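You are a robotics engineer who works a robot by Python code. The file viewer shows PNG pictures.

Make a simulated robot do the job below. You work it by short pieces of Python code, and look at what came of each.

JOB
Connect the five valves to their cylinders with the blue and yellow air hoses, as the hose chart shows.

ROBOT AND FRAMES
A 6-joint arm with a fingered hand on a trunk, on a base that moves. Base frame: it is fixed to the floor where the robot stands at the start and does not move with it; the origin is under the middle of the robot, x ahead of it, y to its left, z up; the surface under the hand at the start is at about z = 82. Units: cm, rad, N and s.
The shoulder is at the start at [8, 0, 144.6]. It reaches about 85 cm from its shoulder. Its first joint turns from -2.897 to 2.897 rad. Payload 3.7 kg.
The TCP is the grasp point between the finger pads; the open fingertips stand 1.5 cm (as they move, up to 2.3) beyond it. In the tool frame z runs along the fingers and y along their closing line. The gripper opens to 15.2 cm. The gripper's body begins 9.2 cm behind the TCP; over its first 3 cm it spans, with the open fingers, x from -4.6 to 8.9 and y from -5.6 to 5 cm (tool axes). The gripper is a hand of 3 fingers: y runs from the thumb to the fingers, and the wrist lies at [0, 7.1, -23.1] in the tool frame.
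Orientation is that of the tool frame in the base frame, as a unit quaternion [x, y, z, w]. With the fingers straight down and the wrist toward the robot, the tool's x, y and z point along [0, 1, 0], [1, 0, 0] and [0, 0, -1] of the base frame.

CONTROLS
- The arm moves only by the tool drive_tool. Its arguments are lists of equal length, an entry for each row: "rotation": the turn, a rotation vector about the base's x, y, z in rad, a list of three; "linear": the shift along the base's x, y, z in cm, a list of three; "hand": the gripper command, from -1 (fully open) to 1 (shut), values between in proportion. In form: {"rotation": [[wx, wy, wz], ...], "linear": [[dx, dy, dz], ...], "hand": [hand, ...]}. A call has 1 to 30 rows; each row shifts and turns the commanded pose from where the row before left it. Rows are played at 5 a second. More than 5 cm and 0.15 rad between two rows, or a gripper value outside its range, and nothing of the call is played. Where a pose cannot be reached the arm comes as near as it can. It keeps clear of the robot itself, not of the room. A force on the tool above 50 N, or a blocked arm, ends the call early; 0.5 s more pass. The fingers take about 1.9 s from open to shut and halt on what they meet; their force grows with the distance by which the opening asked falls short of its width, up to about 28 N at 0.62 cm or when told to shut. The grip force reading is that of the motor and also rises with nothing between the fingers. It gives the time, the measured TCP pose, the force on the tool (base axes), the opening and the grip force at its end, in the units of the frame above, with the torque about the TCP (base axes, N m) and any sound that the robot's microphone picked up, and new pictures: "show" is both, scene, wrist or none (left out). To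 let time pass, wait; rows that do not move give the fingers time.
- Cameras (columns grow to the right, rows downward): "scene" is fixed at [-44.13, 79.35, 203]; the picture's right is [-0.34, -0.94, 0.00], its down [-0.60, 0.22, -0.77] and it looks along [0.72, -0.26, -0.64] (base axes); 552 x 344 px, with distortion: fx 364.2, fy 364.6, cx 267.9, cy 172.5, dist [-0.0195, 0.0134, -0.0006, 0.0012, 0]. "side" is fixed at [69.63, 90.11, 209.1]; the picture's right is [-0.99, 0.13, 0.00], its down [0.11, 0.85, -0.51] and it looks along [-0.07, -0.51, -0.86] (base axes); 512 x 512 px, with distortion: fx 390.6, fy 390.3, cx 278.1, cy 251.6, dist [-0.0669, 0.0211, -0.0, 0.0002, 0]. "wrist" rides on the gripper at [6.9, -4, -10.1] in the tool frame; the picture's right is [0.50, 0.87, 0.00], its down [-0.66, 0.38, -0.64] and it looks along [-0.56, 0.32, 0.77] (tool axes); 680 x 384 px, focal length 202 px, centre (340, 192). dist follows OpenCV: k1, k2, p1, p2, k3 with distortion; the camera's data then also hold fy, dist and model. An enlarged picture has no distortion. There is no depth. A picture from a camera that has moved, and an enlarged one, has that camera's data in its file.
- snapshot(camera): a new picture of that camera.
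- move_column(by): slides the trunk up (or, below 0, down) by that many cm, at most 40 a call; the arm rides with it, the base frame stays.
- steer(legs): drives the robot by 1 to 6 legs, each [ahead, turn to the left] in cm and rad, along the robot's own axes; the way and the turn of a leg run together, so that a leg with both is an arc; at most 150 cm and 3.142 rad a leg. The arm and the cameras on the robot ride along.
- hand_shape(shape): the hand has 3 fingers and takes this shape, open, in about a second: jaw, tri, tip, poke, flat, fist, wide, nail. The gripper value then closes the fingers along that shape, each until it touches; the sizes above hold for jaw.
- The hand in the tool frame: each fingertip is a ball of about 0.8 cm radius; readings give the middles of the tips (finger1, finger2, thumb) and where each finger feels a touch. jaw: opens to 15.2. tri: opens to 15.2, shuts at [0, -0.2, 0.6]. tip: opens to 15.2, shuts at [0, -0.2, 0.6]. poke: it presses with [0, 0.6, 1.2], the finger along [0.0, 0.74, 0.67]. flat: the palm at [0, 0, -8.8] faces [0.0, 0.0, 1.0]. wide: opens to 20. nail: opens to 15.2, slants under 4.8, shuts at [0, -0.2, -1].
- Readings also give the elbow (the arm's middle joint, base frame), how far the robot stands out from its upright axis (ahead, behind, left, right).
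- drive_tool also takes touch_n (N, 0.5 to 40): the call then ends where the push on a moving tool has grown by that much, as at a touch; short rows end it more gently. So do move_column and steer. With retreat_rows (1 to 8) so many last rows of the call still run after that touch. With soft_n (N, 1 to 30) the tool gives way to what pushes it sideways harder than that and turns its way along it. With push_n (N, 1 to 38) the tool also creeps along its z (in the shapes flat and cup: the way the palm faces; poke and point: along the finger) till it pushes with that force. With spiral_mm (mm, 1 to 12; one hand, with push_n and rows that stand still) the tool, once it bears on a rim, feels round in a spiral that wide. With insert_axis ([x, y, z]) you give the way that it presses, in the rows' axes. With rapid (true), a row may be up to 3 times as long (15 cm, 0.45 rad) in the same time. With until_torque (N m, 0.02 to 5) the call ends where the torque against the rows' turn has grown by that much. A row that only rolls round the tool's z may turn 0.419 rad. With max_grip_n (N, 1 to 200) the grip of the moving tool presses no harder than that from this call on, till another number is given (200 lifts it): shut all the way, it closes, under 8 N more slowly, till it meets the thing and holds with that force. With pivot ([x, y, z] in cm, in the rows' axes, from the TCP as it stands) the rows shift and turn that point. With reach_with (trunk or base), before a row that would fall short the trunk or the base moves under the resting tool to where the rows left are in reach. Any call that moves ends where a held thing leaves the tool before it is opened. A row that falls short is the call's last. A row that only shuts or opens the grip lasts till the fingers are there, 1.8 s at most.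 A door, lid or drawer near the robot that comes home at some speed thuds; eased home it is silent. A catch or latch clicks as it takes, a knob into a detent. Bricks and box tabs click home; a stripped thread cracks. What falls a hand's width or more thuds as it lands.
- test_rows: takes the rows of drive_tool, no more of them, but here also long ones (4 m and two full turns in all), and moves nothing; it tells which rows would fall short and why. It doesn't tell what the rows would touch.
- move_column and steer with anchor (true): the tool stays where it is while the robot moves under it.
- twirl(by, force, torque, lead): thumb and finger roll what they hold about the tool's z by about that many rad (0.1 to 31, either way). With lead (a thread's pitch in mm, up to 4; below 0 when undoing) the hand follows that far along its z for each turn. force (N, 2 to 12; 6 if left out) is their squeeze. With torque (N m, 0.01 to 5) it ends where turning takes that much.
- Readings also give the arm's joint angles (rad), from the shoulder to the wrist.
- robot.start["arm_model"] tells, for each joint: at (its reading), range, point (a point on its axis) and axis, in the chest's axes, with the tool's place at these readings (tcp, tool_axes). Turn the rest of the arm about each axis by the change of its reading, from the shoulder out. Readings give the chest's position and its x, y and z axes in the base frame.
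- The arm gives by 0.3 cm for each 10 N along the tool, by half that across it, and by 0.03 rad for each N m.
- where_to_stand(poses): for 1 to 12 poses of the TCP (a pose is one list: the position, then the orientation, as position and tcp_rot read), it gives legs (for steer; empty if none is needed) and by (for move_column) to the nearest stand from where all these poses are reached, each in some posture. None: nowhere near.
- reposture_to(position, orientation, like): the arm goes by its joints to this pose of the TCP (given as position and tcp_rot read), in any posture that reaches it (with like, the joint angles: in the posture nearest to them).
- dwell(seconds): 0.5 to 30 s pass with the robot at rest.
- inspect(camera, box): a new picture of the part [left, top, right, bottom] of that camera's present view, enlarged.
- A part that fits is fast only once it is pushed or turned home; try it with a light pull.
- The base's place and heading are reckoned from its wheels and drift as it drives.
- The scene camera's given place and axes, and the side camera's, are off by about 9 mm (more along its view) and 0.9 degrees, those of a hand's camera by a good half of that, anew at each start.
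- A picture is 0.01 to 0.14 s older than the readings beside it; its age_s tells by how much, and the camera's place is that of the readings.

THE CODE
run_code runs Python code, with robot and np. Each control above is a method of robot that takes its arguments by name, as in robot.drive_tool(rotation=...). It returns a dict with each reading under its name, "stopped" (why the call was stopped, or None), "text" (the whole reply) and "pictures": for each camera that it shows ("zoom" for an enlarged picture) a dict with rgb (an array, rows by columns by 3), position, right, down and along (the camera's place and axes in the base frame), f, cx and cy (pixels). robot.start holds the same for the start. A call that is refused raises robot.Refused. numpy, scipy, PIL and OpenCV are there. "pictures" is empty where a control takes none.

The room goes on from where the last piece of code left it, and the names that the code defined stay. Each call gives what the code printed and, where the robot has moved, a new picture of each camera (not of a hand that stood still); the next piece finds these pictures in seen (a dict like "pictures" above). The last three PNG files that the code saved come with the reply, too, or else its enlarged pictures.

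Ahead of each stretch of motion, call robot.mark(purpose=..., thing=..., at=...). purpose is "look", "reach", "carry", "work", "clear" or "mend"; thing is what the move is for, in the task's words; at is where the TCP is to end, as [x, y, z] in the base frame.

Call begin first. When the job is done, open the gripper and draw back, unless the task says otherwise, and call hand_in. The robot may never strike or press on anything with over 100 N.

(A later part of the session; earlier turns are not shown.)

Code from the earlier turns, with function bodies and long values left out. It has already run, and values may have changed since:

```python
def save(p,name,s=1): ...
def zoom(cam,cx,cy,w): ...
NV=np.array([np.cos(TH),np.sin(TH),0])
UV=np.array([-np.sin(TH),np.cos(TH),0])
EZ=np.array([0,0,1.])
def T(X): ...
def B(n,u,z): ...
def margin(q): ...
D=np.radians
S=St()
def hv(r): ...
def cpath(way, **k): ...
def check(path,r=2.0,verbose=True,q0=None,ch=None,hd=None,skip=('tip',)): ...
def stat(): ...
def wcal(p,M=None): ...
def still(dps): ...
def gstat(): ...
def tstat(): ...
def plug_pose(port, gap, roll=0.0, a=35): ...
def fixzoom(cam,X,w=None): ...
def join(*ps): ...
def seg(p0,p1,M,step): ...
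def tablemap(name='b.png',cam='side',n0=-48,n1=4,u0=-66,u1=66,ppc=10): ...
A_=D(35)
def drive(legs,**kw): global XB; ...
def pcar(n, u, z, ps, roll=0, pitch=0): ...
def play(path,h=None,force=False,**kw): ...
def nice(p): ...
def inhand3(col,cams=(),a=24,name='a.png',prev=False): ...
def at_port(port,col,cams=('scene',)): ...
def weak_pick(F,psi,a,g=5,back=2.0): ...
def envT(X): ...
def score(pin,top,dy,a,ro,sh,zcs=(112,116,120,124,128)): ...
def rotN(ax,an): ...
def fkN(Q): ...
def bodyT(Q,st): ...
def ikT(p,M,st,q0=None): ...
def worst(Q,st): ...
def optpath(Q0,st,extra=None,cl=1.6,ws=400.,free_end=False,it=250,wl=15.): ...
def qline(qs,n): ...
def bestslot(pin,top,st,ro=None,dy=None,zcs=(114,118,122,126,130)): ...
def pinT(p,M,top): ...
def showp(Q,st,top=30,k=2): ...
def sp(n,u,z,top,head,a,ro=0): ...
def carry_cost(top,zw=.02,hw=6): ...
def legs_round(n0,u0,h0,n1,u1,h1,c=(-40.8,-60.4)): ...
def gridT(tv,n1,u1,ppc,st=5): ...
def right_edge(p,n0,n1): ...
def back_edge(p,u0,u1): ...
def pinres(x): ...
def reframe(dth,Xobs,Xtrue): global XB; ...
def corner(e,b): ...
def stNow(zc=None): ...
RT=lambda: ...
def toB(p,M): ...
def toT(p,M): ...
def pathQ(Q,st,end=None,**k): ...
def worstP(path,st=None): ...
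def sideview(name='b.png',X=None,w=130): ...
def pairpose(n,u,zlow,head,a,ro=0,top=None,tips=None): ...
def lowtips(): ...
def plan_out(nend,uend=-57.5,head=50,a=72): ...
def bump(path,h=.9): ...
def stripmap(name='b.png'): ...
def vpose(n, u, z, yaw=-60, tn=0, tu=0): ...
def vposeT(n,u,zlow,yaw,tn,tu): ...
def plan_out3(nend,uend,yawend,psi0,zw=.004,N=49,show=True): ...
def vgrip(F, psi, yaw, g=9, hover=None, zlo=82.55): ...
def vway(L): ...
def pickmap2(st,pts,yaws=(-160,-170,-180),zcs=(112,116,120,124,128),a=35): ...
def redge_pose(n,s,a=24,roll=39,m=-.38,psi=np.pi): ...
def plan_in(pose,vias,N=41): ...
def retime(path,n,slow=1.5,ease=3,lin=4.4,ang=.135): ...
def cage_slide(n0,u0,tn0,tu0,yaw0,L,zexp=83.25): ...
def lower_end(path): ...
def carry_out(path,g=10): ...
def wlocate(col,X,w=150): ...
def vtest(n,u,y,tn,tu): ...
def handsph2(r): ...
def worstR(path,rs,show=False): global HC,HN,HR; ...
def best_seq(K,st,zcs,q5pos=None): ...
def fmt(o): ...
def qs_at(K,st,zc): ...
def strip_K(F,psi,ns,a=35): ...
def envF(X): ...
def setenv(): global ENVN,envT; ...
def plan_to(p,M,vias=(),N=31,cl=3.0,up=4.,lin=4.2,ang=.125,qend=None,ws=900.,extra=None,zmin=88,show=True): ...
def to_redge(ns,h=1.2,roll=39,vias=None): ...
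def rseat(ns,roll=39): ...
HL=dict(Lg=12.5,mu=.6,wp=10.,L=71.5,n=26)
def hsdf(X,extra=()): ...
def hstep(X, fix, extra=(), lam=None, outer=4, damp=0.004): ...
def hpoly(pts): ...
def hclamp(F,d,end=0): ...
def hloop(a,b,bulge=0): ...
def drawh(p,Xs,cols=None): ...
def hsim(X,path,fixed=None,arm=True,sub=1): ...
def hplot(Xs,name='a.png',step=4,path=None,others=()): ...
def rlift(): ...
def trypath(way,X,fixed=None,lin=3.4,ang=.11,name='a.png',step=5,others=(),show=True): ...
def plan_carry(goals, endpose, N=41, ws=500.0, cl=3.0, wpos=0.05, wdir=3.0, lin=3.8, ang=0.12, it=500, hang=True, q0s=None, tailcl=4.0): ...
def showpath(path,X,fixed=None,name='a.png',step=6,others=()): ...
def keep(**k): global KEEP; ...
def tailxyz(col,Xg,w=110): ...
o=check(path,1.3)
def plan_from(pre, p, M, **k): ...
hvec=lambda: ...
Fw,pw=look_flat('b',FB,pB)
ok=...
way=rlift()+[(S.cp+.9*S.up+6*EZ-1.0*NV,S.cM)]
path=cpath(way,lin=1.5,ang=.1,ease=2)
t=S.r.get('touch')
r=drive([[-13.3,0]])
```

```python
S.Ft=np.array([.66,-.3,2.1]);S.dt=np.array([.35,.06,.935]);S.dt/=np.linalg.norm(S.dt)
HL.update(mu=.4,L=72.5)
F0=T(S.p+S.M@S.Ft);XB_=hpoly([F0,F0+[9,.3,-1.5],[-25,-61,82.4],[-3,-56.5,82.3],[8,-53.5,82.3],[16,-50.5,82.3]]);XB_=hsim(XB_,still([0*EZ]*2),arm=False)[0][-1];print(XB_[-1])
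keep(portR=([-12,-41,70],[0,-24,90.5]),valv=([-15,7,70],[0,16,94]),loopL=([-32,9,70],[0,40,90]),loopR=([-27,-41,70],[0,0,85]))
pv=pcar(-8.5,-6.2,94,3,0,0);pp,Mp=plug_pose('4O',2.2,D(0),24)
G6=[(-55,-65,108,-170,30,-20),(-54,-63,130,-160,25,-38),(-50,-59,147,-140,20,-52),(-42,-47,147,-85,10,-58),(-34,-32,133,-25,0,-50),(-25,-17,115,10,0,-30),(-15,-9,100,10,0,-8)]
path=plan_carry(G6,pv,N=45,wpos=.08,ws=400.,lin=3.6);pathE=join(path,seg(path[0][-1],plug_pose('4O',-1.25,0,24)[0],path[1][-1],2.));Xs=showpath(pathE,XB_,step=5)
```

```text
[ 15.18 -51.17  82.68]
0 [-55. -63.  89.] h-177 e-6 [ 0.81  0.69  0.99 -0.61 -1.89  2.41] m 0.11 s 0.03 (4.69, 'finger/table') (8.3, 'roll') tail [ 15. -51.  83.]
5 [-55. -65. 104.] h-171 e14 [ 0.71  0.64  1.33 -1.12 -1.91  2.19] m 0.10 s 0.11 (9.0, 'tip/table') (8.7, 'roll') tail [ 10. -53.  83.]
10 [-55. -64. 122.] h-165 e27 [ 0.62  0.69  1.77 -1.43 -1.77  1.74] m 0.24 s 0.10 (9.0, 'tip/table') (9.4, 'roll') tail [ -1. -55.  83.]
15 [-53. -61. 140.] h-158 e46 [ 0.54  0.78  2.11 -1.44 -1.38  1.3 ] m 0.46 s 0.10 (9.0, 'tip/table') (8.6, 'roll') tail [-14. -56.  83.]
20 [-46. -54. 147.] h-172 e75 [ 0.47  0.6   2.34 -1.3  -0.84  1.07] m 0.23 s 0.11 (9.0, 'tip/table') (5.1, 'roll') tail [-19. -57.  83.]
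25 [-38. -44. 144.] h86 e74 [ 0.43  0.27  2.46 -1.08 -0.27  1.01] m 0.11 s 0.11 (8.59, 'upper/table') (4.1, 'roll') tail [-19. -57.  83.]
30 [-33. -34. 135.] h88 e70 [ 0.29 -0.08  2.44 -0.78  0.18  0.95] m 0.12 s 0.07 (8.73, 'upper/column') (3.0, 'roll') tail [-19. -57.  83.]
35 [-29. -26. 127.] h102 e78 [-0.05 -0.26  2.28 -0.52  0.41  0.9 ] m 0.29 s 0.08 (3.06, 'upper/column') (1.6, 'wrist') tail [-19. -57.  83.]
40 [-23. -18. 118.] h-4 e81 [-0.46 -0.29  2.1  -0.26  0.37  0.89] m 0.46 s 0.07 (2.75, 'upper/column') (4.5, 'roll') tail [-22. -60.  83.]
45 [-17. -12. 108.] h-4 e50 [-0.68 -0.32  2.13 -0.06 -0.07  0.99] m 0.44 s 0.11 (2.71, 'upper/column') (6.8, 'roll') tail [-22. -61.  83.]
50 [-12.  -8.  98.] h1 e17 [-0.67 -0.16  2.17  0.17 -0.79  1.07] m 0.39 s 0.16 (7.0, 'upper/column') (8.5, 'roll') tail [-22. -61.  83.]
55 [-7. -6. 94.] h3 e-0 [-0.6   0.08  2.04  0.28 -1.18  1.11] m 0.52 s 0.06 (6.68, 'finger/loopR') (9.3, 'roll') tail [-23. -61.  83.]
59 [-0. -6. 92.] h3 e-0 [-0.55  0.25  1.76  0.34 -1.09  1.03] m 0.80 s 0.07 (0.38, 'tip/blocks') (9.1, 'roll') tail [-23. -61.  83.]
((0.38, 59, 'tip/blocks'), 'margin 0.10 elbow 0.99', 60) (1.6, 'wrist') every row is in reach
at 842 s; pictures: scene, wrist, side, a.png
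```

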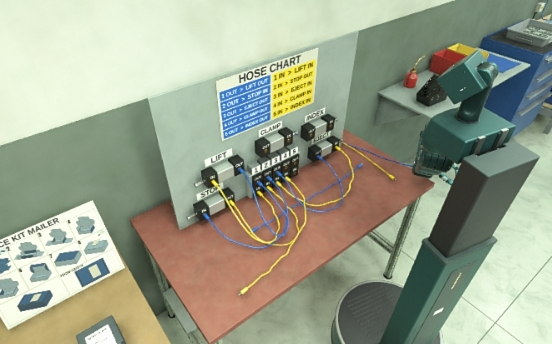

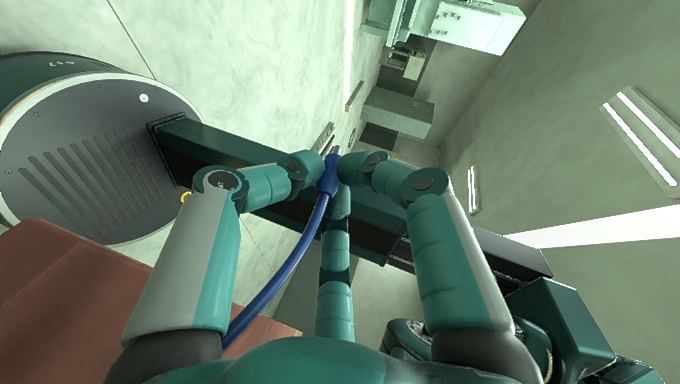

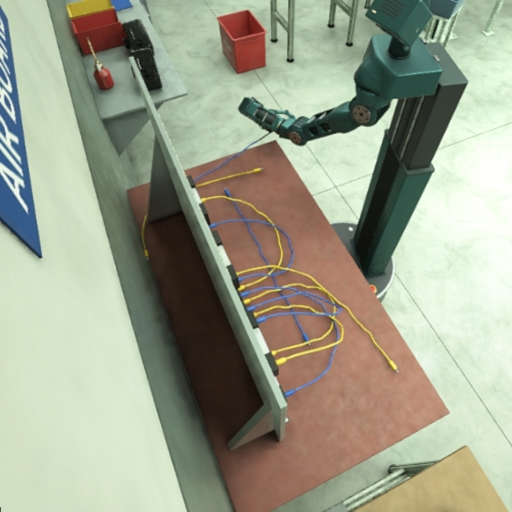

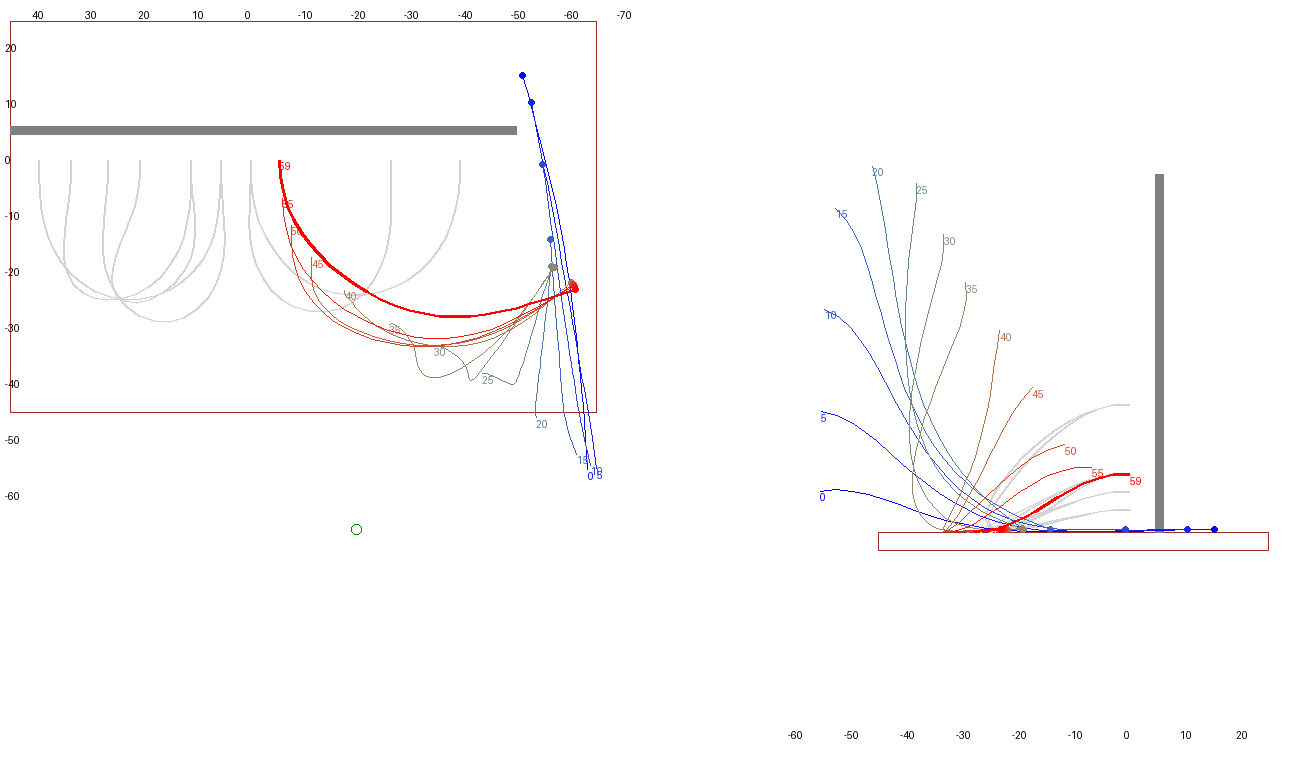

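```python
def tryG(G_,end,port,X,**k):
    path=plan_carry(G_,end,**{**dict(N=45,wpos=.06,wdir=12,ws=400.,lin=3.6),**k});pathE=join(path,seg(path[0][-1],plug_pose(port,-1.25,0,24)[0],path[1][-1],2.));out=[]
    for mu,Lg in((.4,14.5),(.25,16.5),(.7,13.5)):
        HL.update(mu=mu,Lg=Lg);Xs,dm=hsim(X,pathE);e=Xs[-1];d=e[-1]-e[-2];out.append((e[-1].round(0).tolist(),round(np.degrees(np.arctan2(d[1],d[0]))),round(min(x[:,0].min() for x in Xs[len(Xs)//2:]))))
    HL.update(mu=.4,Lg=14.5);print(worstP(path),min(dm),out);return path,pathE
for zt,nt in((152,-44),(155,-42),(157,-38)):
    G6=[(-54,-65,108,-165,30,-20),(-50,-64,133,-140,25,-40),(nt,-61,zt,-110,20,-52),(nt+8,-50,zt,-80,10,-55),(-22,-34,140,-55,0,-48),(-17,-20,120,-35,0,-32),(-13,-10,102,-12,0,-10)]
    path,pathE=tryG(G6,pv,'4O',XB_)
    if zt==155: pk=(path,pathE)
Xs=showpath(pk[1],XB_,step=5)
```

```text
((4.65, 0, 'finger/table'), 'margin 0.10 elbow 0.99', 48) (7.6, 'roll') [([-23.0, -57.0, 83.0], -68, -32), ([-29.0, -59.0, 83.0], -80, -34), ([-20.0, -56.0, 83.0], -83, -29)]
((4.65, 0, 'finger/table'), 'margin 0.10 elbow 0.99', 49) (7.3, 'roll') [([-32.0, -52.0, 83.0], -71, -38), ([-40.0, -56.0, 83.0], -98, -40), ([-34.0, -47.0, 83.0], -116, -34)]
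((4.65, 0, 'finger/table'), 'margin 0.10 elbow 0.99', 50) (7.2, 'cam') [([-27.0, -48.0, 83.0], -54, -38), ([-37.0, -57.0, 83.0], -92, -37), ([-29.0, -44.0, 83.0], -105, -30)]
0 [-55. -63.  89.] h-176 e-6 [ 0.81  0.69  0.99 -0.61 -1.89  2.4 ] m 0.11 s 0.03 (4.65, 'finger/table') (8.3, 'roll') tail [ 15. -51.  83.]
5 [-55. -65. 103.] h-166 e15 [ 0.68  0.62  1.35 -1.12 -1.91  2.1 ] m 0.10 s 0.11 (9.0, 'tip/table') (8.4, 'roll') tail [ 11. -53.  83.]
10 [-52. -65. 122.] h-154 e32 [ 0.58  0.66  1.7  -1.46 -1.83  1.51] m 0.18 s 0.13 (9.0, 'tip/table') (8.8, 'roll') tail [  1. -55.  83.]
15 [-49. -64. 139.] h-136 e42 [ 0.5   0.87  1.92 -1.55 -1.65  0.91] m 0.35 s 0.11 (9.0, 'tip/table') (8.6, 'roll') tail [-11. -56.  83.]
20 [-41. -59. 154.] h-107 e53 [ 0.3   1.09  2.06 -1.5  -1.46  0.35] m 0.51 s 0.10 (9.0, 'tip/table') (8.1, 'roll') tail [-33. -55.  83.]
25 [-30. -45. 152.] h-76 e56 [-0.19  0.98  2.26 -1.5  -1.41  0.22] m 0.31 s 0.10 (9.0, 'tip/table') (7.0, 'roll') tail [-34. -47.  83.]
30 [-22. -34. 141.] h-57 e49 [-0.59  0.69  2.35 -1.47 -1.53  0.48] m 0.22 s 0.07 (9.0, 'tip/table') (7.7, 'roll') tail [-34. -47.  83.]
35 [-18. -24. 126.] h-41 e38 [-0.88  0.38  2.36 -1.27 -1.61  0.92] m 0.20 s 0.09 (9.0, 'tip/table') (8.4, 'roll') tail [-34. -47.  83.]
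40 [-14. -15. 111.] h-20 e21 [-0.95  0.13  2.37 -0.75 -1.54  1.23] m 0.20 s 0.13 (8.66, 'upper/table') (8.5, 'roll') tail [-34. -47.  83.]
45 [-10.  -8.  97.] h-1 e4 [-0.7   0.04  2.2   0.02 -1.28  1.18] m 0.36 s 0.16 (9.0, 'tip/table') (9.1, 'roll') tail [-32. -52.  83.]
50 [-5. -6. 93.] h3 e-0 [-0.59  0.12  1.98  0.29 -1.16  1.09] m 0.59 s 0.07 (5.47, 'tip/blocks') (8.9, 'roll') tail [-32. -52.  83.]
53 [-0. -6. 92.] h3 e-0 [-0.55  0.25  1.76  0.34 -1.09  1.03] m 0.80 s 0.07 (0.38, 'tip/blocks') (8.6, 'roll') tail [-32. -52.  83.]
((0.38, 53, 'tip/blocks'), 'margin 0.10 elbow 0.99', 54) (7.0, 'roll') every row is in reach
at 842 s; pictures: scene, wrist, side, a.png
```

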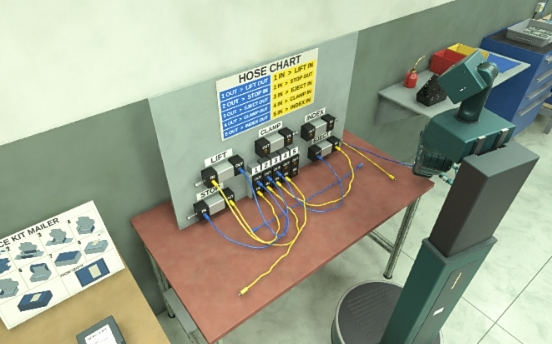

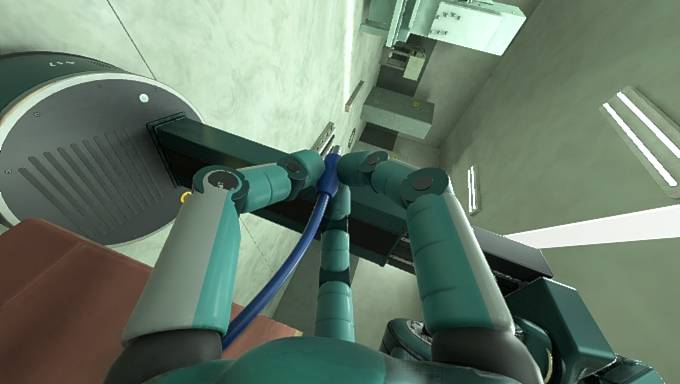

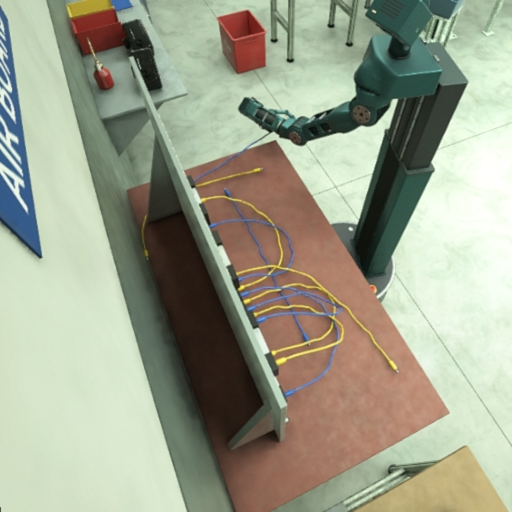

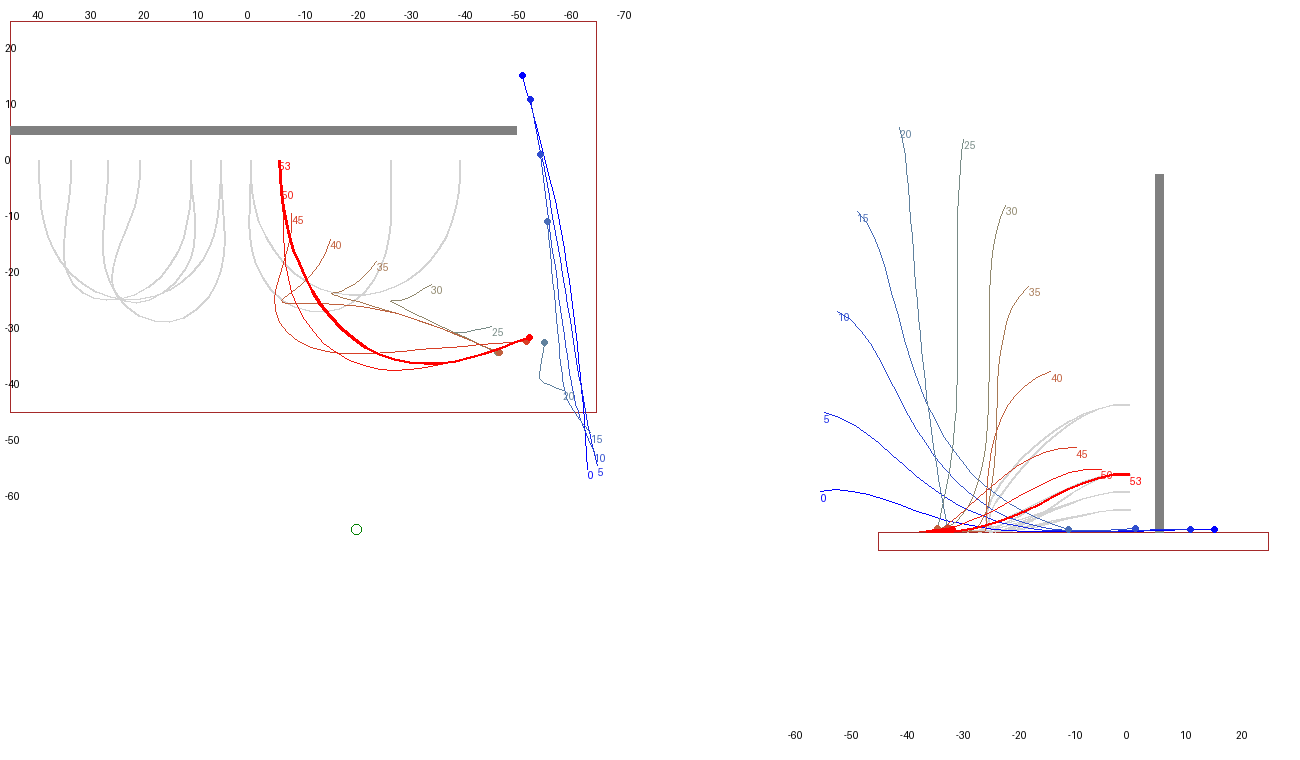

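```python
G6=[(-54,-65,108,-165,30,-20),(-50,-64.5,133,-140,25,-40),(-44,-62,151,-112,20,-52)]
pT_=pcar(-39.5,-56.5,154.6,-92,15,-55)
path=plan_carry(G6,pT_,N=27,wpos=.08,wdir=12,ws=300.,lin=3.6);path=retime(path,len(path[0])+2,slow=1,ease=4,lin=3.6,ang=.12);Xs=showpath(path,XB_,step=5)
o=check(path,1.3);assert o[0]>.05 and o[1]<.3
r=play(path);stat();gstat();XH=Xs[-1]
for i in range(2):
    t=tailxyz('b',B(-36,-54,84),70);print(None if t is None else t.round(1))
save(fixzoom('scene',B(-35,-52,88),120),'b.png',1.2)
```

```text
0 [-55. -63.  89.] h-177 e-7 [ 0.81  0.69  0.99 -0.6  -1.89  2.41] m 0.11 s 0.02 (4.52, 'finger/table') (8.3, 'roll') tail [ 15. -51.  83.]
5 [-55. -65. 100.] h-169 e11 [ 0.7   0.62  1.3  -1.04 -1.91  2.21] m 0.10 s 0.11 (9.0, 'tip/table') (8.4, 'roll') tail [ 12. -52.  83.]
10 [-53. -65. 118.] h-156 e29 [ 0.59  0.61  1.7  -1.4  -1.79  1.68] m 0.21 s 0.12 (9.0, 'tip/table') (8.8, 'roll') tail [  3. -54.  83.]
15 [-50. -64. 135.] h-139 e41 [ 0.5   0.75  2.01 -1.42 -1.6   1.11] m 0.41 s 0.10 (9.0, 'tip/table') (8.9, 'roll') tail [ -8. -56.  83.]
20 [-45. -64. 148.] h-126 e44 [ 0.44  1.05  2.19 -1.04 -1.58  0.87] m 0.37 s 0.09 (9.0, 'tip/table') (9.4, 'roll') tail [-20. -57.  83.]
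25 [-41. -62. 154.] h-108 e46 [ 0.48  1.21  2.39 -0.5  -1.79  0.88] m 0.17 s 0.12 (9.0, 'tip/table') (7.9, 'upper') tail [-36. -57.  83.]
30 [-40. -56. 155.] h-92 e55 [ 0.55  1.22  2.66 -0.12 -1.98  0.93] m -0.10 s 0.03 (9.0, 'tip/table') (1.8, 'upper') tail [-39. -52.  83.]
((4.52, 0, 'finger/table'), 'margin -0.10 elbow 0.99', 31) (1.8, 'upper') would fall short: row 15, 16 (row 15: joint 3 at its end (1 is at the shoulder); short by 0.7 cm and 0.035 rad; the last pose is in reach with the trunk moved by -5.0 cm; with reach_with the robot looks for a place from which the rows are in reach)
rows 31 joint margin -0.10 max step 0.12 clear (4.5, 'finger', 'table', 0) end q [ 0.55  1.22  2.66 -0.12 -1.98  0.93]
Traceback (most recent call last):
  File "code344", line 4, in <module>
    o=check(path,1.3);assert o[0]>.05 and o[1]<.3
                             ^^^^^^^^^^^^^^^^^^^^
AssertionError
at 842 s; pictures: scene, wrist, side, a.png
```

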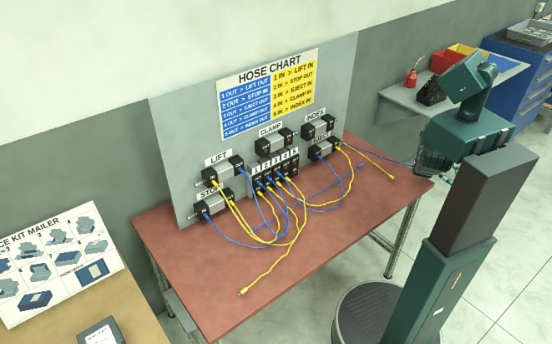

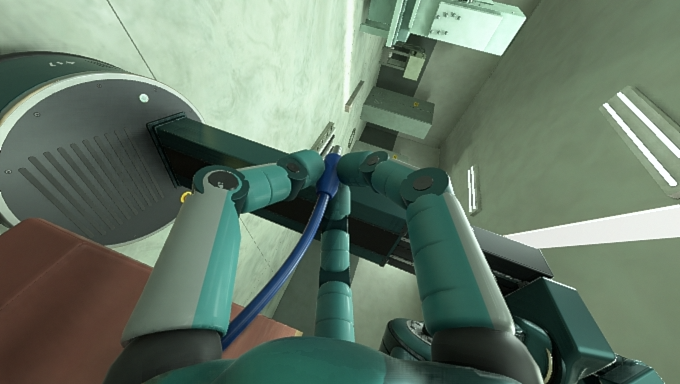

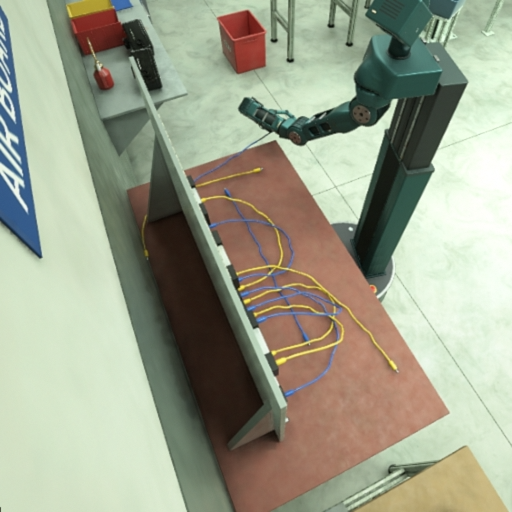

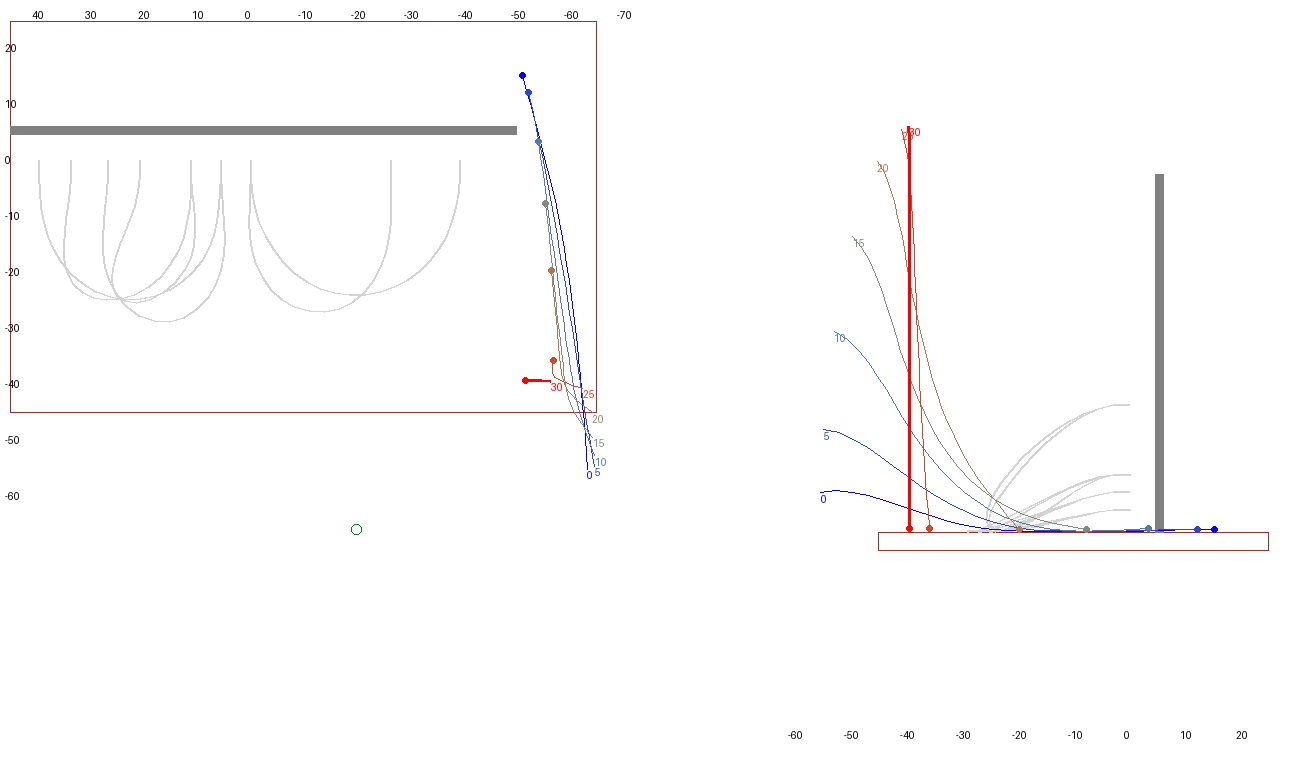

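```python
def bestroll(n,u,z,ps,pitch,qref):
    c=[]
    for ro in range(-30,121,5):
        k=pcar(n,u,z,ps,ro,pitch);q=ikT(*toT(*k),stNow())
        if q is not None and margin(q)>.2: c.append((np.abs(q-qref).sum(),ro,q,k))
    _,ro,q,k=min(c,key=lambda t:t[0]);print('roll',ro,q.round(2));return k
pT_=bestroll(-39.5,-56.5,154.6,-97,-55,np.array([.2,1.1,2.1,-1.5,-1.45,.3]))
path=plan_carry(G6,pT_,N=27,wpos=.08,wdir=12,ws=300.,lin=3.6);path=retime(path,len(path[0])+2,slow=1,ease=4,lin=3.6,ang=.12);Xs=showpath(path,XB_,step=5)
o=check(path,1.3);assert o[0]>.05 and o[1]<.3
r=play(path);stat();gstat();XH=Xs[-1]
for i in range(2):
    t=tailxyz('b',B(-36,-54,84),70);print(None if t is None else t.round(1))
save(fixzoom('scene',B(-35,-52,88),120),'b.png',1.2)
```

```text
roll -30 [ 0.23  1.13  2.36 -1.07 -1.6   0.3 ]
0 [-55. -63.  89.] h-177 e-7 [ 0.81  0.69  0.99 -0.6  -1.89  2.41] m 0.11 s 0.02 (4.52, 'finger/table') (8.3, 'roll') tail [ 15. -51.  83.]
5 [-55. -65. 101.] h-169 e11 [ 0.7   0.61  1.31 -1.04 -1.9   2.22] m 0.10 s 0.12 (9.0, 'tip/table') (8.4, 'roll') tail [ 12. -52.  83.]
10 [-53. -65. 118.] h-156 e29 [ 0.59  0.6   1.73 -1.39 -1.77  1.69] m 0.23 s 0.12 (9.0, 'tip/table') (8.9, 'roll') tail [  3. -54.  83.]
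15 [-50. -64. 135.] h-138 e41 [ 0.5   0.76  2.04 -1.4  -1.6   1.08] m 0.41 s 0.12 (9.0, 'tip/table') (9.0, 'roll') tail [ -8. -56.  83.]
20 [-43. -61. 151.] h-111 e51 [ 0.36  1.04  2.25 -1.16 -1.55  0.5 ] m 0.31 s 0.12 (9.0, 'tip/table') (8.7, 'roll') tail [-24. -56.  83.]
24 [-40. -56. 155.] h-97 e55 [ 0.23  1.13  2.36 -1.07 -1.6   0.3 ] m 0.20 s 0.02 (9.0, 'tip/table') (8.8, 'roll') tail [-38. -52.  83.]
((4.52, 0, 'finger/table'), 'margin 0.10 elbow 0.99', 25) (8.3, 'roll') every row is in reach
rows 25 joint margin 0.10 max step 0.12 clear (4.5, 'finger', 'table', 0) end q [ 0.23  1.13  2.36 -1.07 -1.6   0.3 ]
T [-39.4  -55.06 153.06] err [ 0.07 -0.15 -0.  ] 0.005 F [-0.58  0.89 -0.3 ] q [ 0.24  1.13  2.36 -1.06 -1.59  0.3 ] zc 127.92 tips r [1.18 1.02 1.67] z [0.52 0.54 0.42] grip 11.3 
F [-0.58  0.89 -0.3 ] w 1.59 g 11.3 tips r [1.18 1.02 1.67] z [0.52 0.54 0.42] touch [[0.6, 0.13, 0.6], [-0.42, 0.1, 0.36], [0.0, -1.06, 0.39]] 
[-32.1 -54.1  84.9]
[-32.7 -53.6  84.9]
at 848 s; pictures: scene, wrist, side, a.png, b.png
```

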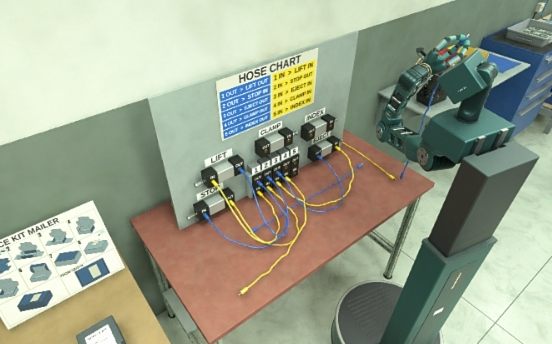

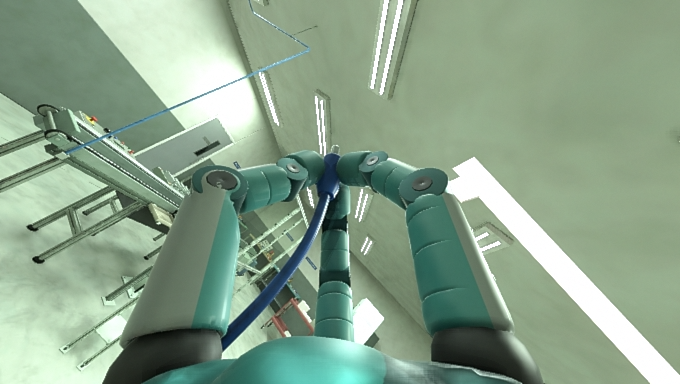

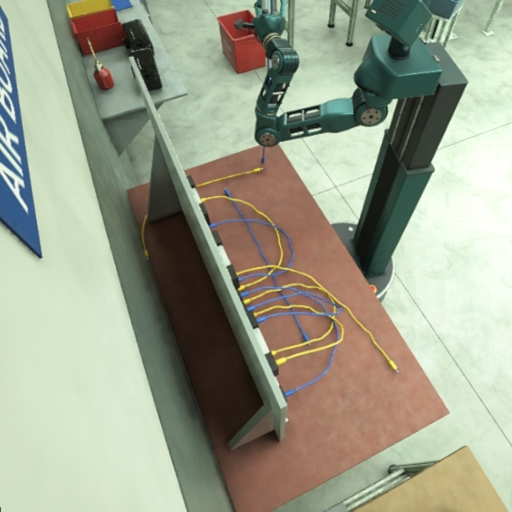

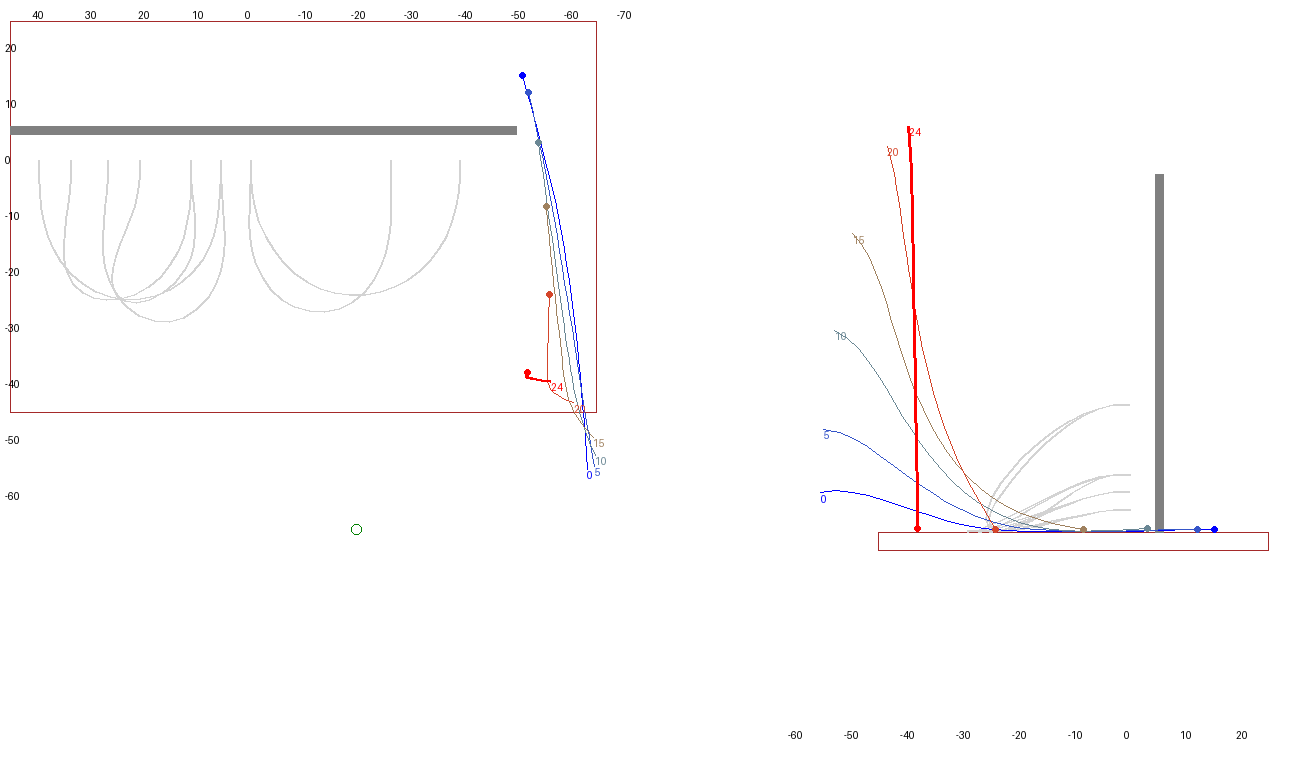

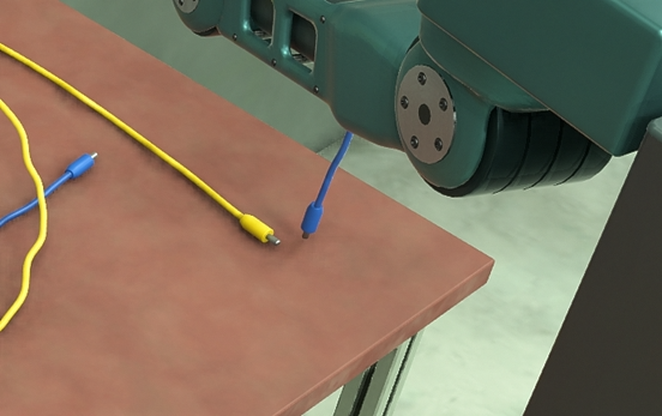

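```python
t=tailxyz('b',B(-34,-54,84),70);print(t.round(1))
XH2=XH+np.outer(np.linspace(0,1,len(XH))**3,[t[0]-XH[-1,0],t[1]-XH[-1,1],0])
for g0 in([(-38,-50,150,-88,-30,-56),(-31,-41,142,-70,-30,-52),(-22,-29,129,-50,-20,-42)],[(-41,-53,149,-95,-30,-56),(-36,-44,140,-85,-30,-52),(-27,-31,127,-65,-20,-42)]):
    G6=g0+[(-17,-18,114,-30,-10,-26),(-13,-10,101,-10,0,-9)]
    path,pathE=tryG(G6,pv,'4O',XH2,N=29,wpos=.12,ws=250.,lin=3.0,ang=.1)
Xs=showpath(pathE,XH2,step=5)
```

```text
[-36.5 -50.6  85.1]
((7.02, 33, 'finger/loopR'), 'margin 0.19 elbow 2.11', 34) (6.2, 'upper') [([-35.0, -55.0, 83.0], -82, -37), ([-39.0, -57.0, 83.0], -98, -39), ([-37.0, -51.0, 83.0], -111, -37)]
((7.02, 35, 'finger/loopR'), 'margin 0.19 elbow 2.11', 36) (3.3, 'upper') [([-36.0, -53.0, 83.0], -81, -39), ([-40.0, -56.0, 83.0], -100, -40), ([-37.0, -51.0, 83.0], -101, -37)]
0 [-40. -56. 154.] h-98 e55 [ 0.21  1.11  2.36 -1.1  -1.58  0.3 ] m 0.20 s 0.05 (9.0, 'tip/table') (8.2, 'roll') tail [-37. -51.  83.]
5 [-39. -49. 144.] h-99 e52 [-0.05  0.78  2.38 -1.64 -1.48  0.39] m 0.19 s 0.10 (9.0, 'tip/table') (3.8, 'upper') tail [-36. -51.  83.]
10 [-33. -39. 135.] h-82 e50 [-0.45  0.49  2.36 -1.82 -1.59  0.61] m 0.21 s 0.09 (9.0, 'tip/table') (4.9, 'upper') tail [-37. -51.  83.]
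15 [-27. -31. 127.] h-64 e43 [-0.78  0.35  2.34 -1.65 -1.7   0.9 ] m 0.22 s 0.05 (9.0, 'tip/table') (7.2, 'roll') tail [-37. -51.  83.]
20 [-21. -23. 120.] h-44 e34 [-0.97  0.25  2.34 -1.32 -1.68  1.13] m 0.22 s 0.08 (8.51, 'upper/table') (8.2, 'roll') tail [-37. -51.  83.]
25 [-16. -16. 111.] h-24 e22 [-0.99  0.12  2.36 -0.85 -1.57  1.27] m 0.20 s 0.11 (8.81, 'upper/table') (8.7, 'roll') tail [-37. -51.  83.]
30 [-12. -10. 100.] h-6 e8 [-0.81  0.02  2.29 -0.23 -1.37  1.25] m 0.27 s 0.14 (9.0, 'tip/table') (8.9, 'roll') tail [-37. -52.  83.]
35 [-8. -6. 94.] h3 e-0 [-0.62  0.04  2.11  0.26 -1.2   1.13] m 0.46 s 0.03 (7.02, 'finger/loopR') (9.1, 'roll') tail [-36. -53.  83.]
40 [-0. -6. 92.] h3 e-0 [-0.55  0.25  1.76  0.34 -1.09  1.03] m 0.80 s 0.08 (0.38, 'tip/blocks') (8.7, 'roll') tail [-36. -53.  83.]
((0.38, 40, 'tip/blocks'), 'margin 0.19 elbow 1.76', 41) (2.8, 'upper') every row is in reach
at 856 s; pictures: scene, wrist, side, a.png
```

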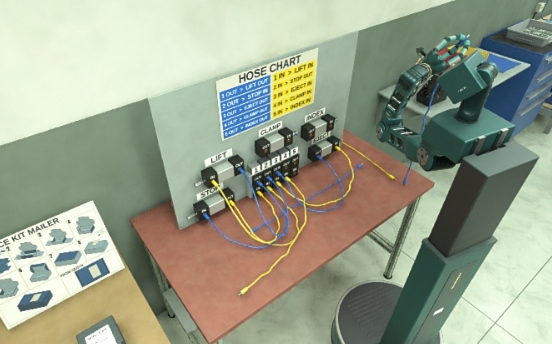

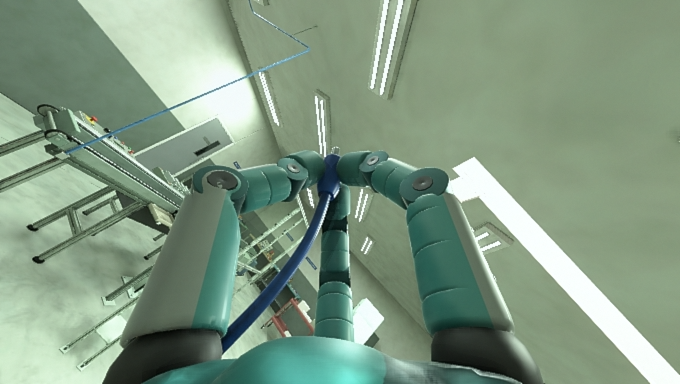

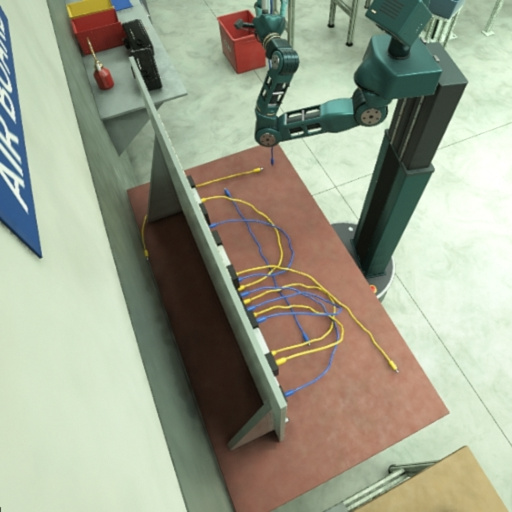

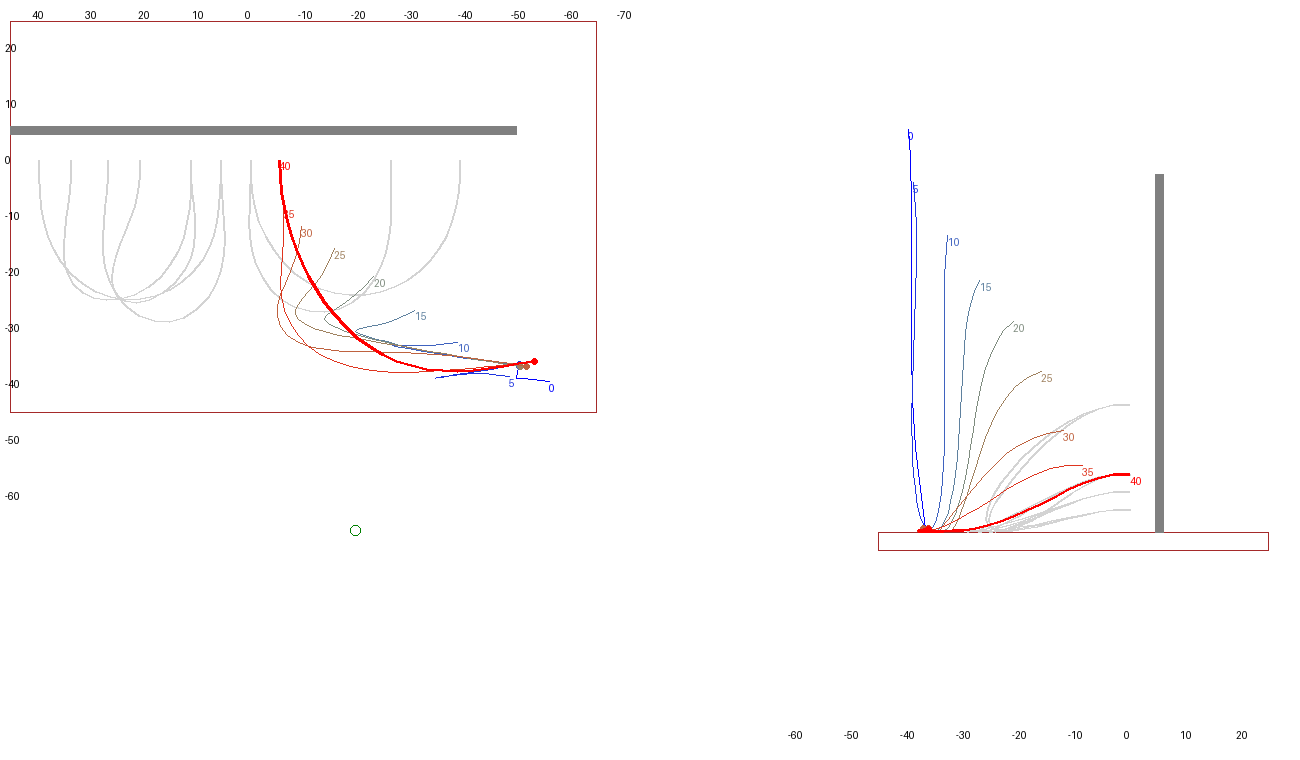

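```python
def with_pre(pre,fn):
    cp0,cM0,q0_,p_keep,M_keep=S.cp.copy(),S.cM.copy(),S.q.copy(),S.p,S.M
    S.cp=pre[0][-1];S.cM=pre[1][-1];S.q=ikT(*toT(S.cp,S.cM),stNow(),S.q);S.p=S.cp;S.M=S.cM
    try: path=fn()
    finally: S.cp,S.cM,S.q,S.p,S.M=cp0,cM0,q0_,p_keep,M_keep
    return join(pre,path)
G6=[(-36,-50,148.5,-88,-30,-56),(-30,-41,141,-70,-30,-52),(-22,-29,129,-50,-20,-42),(-17,-18,114,-30,-10,-26),(-13,-10,101,-10,0,-9)]
path=with_pre(still([-.35*EZ+.35*NV]*5),lambda:plan_carry(G6,pv,N=29,wpos=.12,wdir=12,ws=250.,lin=3.0,ang=.1));print(worstP(path));o=check(path,1.3);assert o[0]>.05 and o[1]<.3
r=play(path);stat();gstat();X=at_port('4O','b',cams=('side','scene'));print(S.Ft,S.dt);tablemap('c.png')
```

```text
((7.02, 38, 'finger/loopR'), 'margin 0.19 elbow 2.11', 39)
rows 39 joint margin 0.19 max step 0.14 clear (8.5, 'upper', 'table', 24) end q [-0.62  0.04  2.11  0.26 -1.2   1.13]
T [-10.63  -6.61  94.23] err [ 0.02  0.04 -0.08] 0.005 F [-0.14  0.25 -0.6 ] q [-0.61  0.04  2.11  0.27 -1.2   1.13] zc 127.92 tips r [1.15 1.02 1.51] z [0.45 0.54 0.47] grip 10.7 
F [-0.14  0.25 -0.6 ] w 1.59 g 10.7 tips r [1.15 1.02 1.51] z [0.45 0.54 0.47] touch [[0.6, 0.18, 0.45], [-0.45, 0.14, 0.36], [-0.03, -1.07, 0.55]] 
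ports [('4O', [0.46, -0.37, -0.13]), ('5O', [0.09, -0.26, 0.07])]
4O seen [-0.12 -5.55 92.38] model [ 0.   -5.62 92.32] e 1.23 n 163
in hand: moved [-0.38 -0.04 -0.27] turned 7.8 beta 13.3 inl [39, 60, 27] | yaw 2.6 pitch -7.9 tip [-7.86 -5.91 93.51] offs [array([-0.08,  0.07, -0.02]), array([-0.04,  0.05, -0.07])]
 lower tips behind F 1.45 top 1.16 dist [1.36, 1.2, 1.16] side 6.2
rel [ 7.8   0.35 -1.16]
[ 0.28 -0.34  1.83] [0.23 0.01 0.97]
at 868 s; pictures: scene, wrist, side, a.png, b.png, c.png
```

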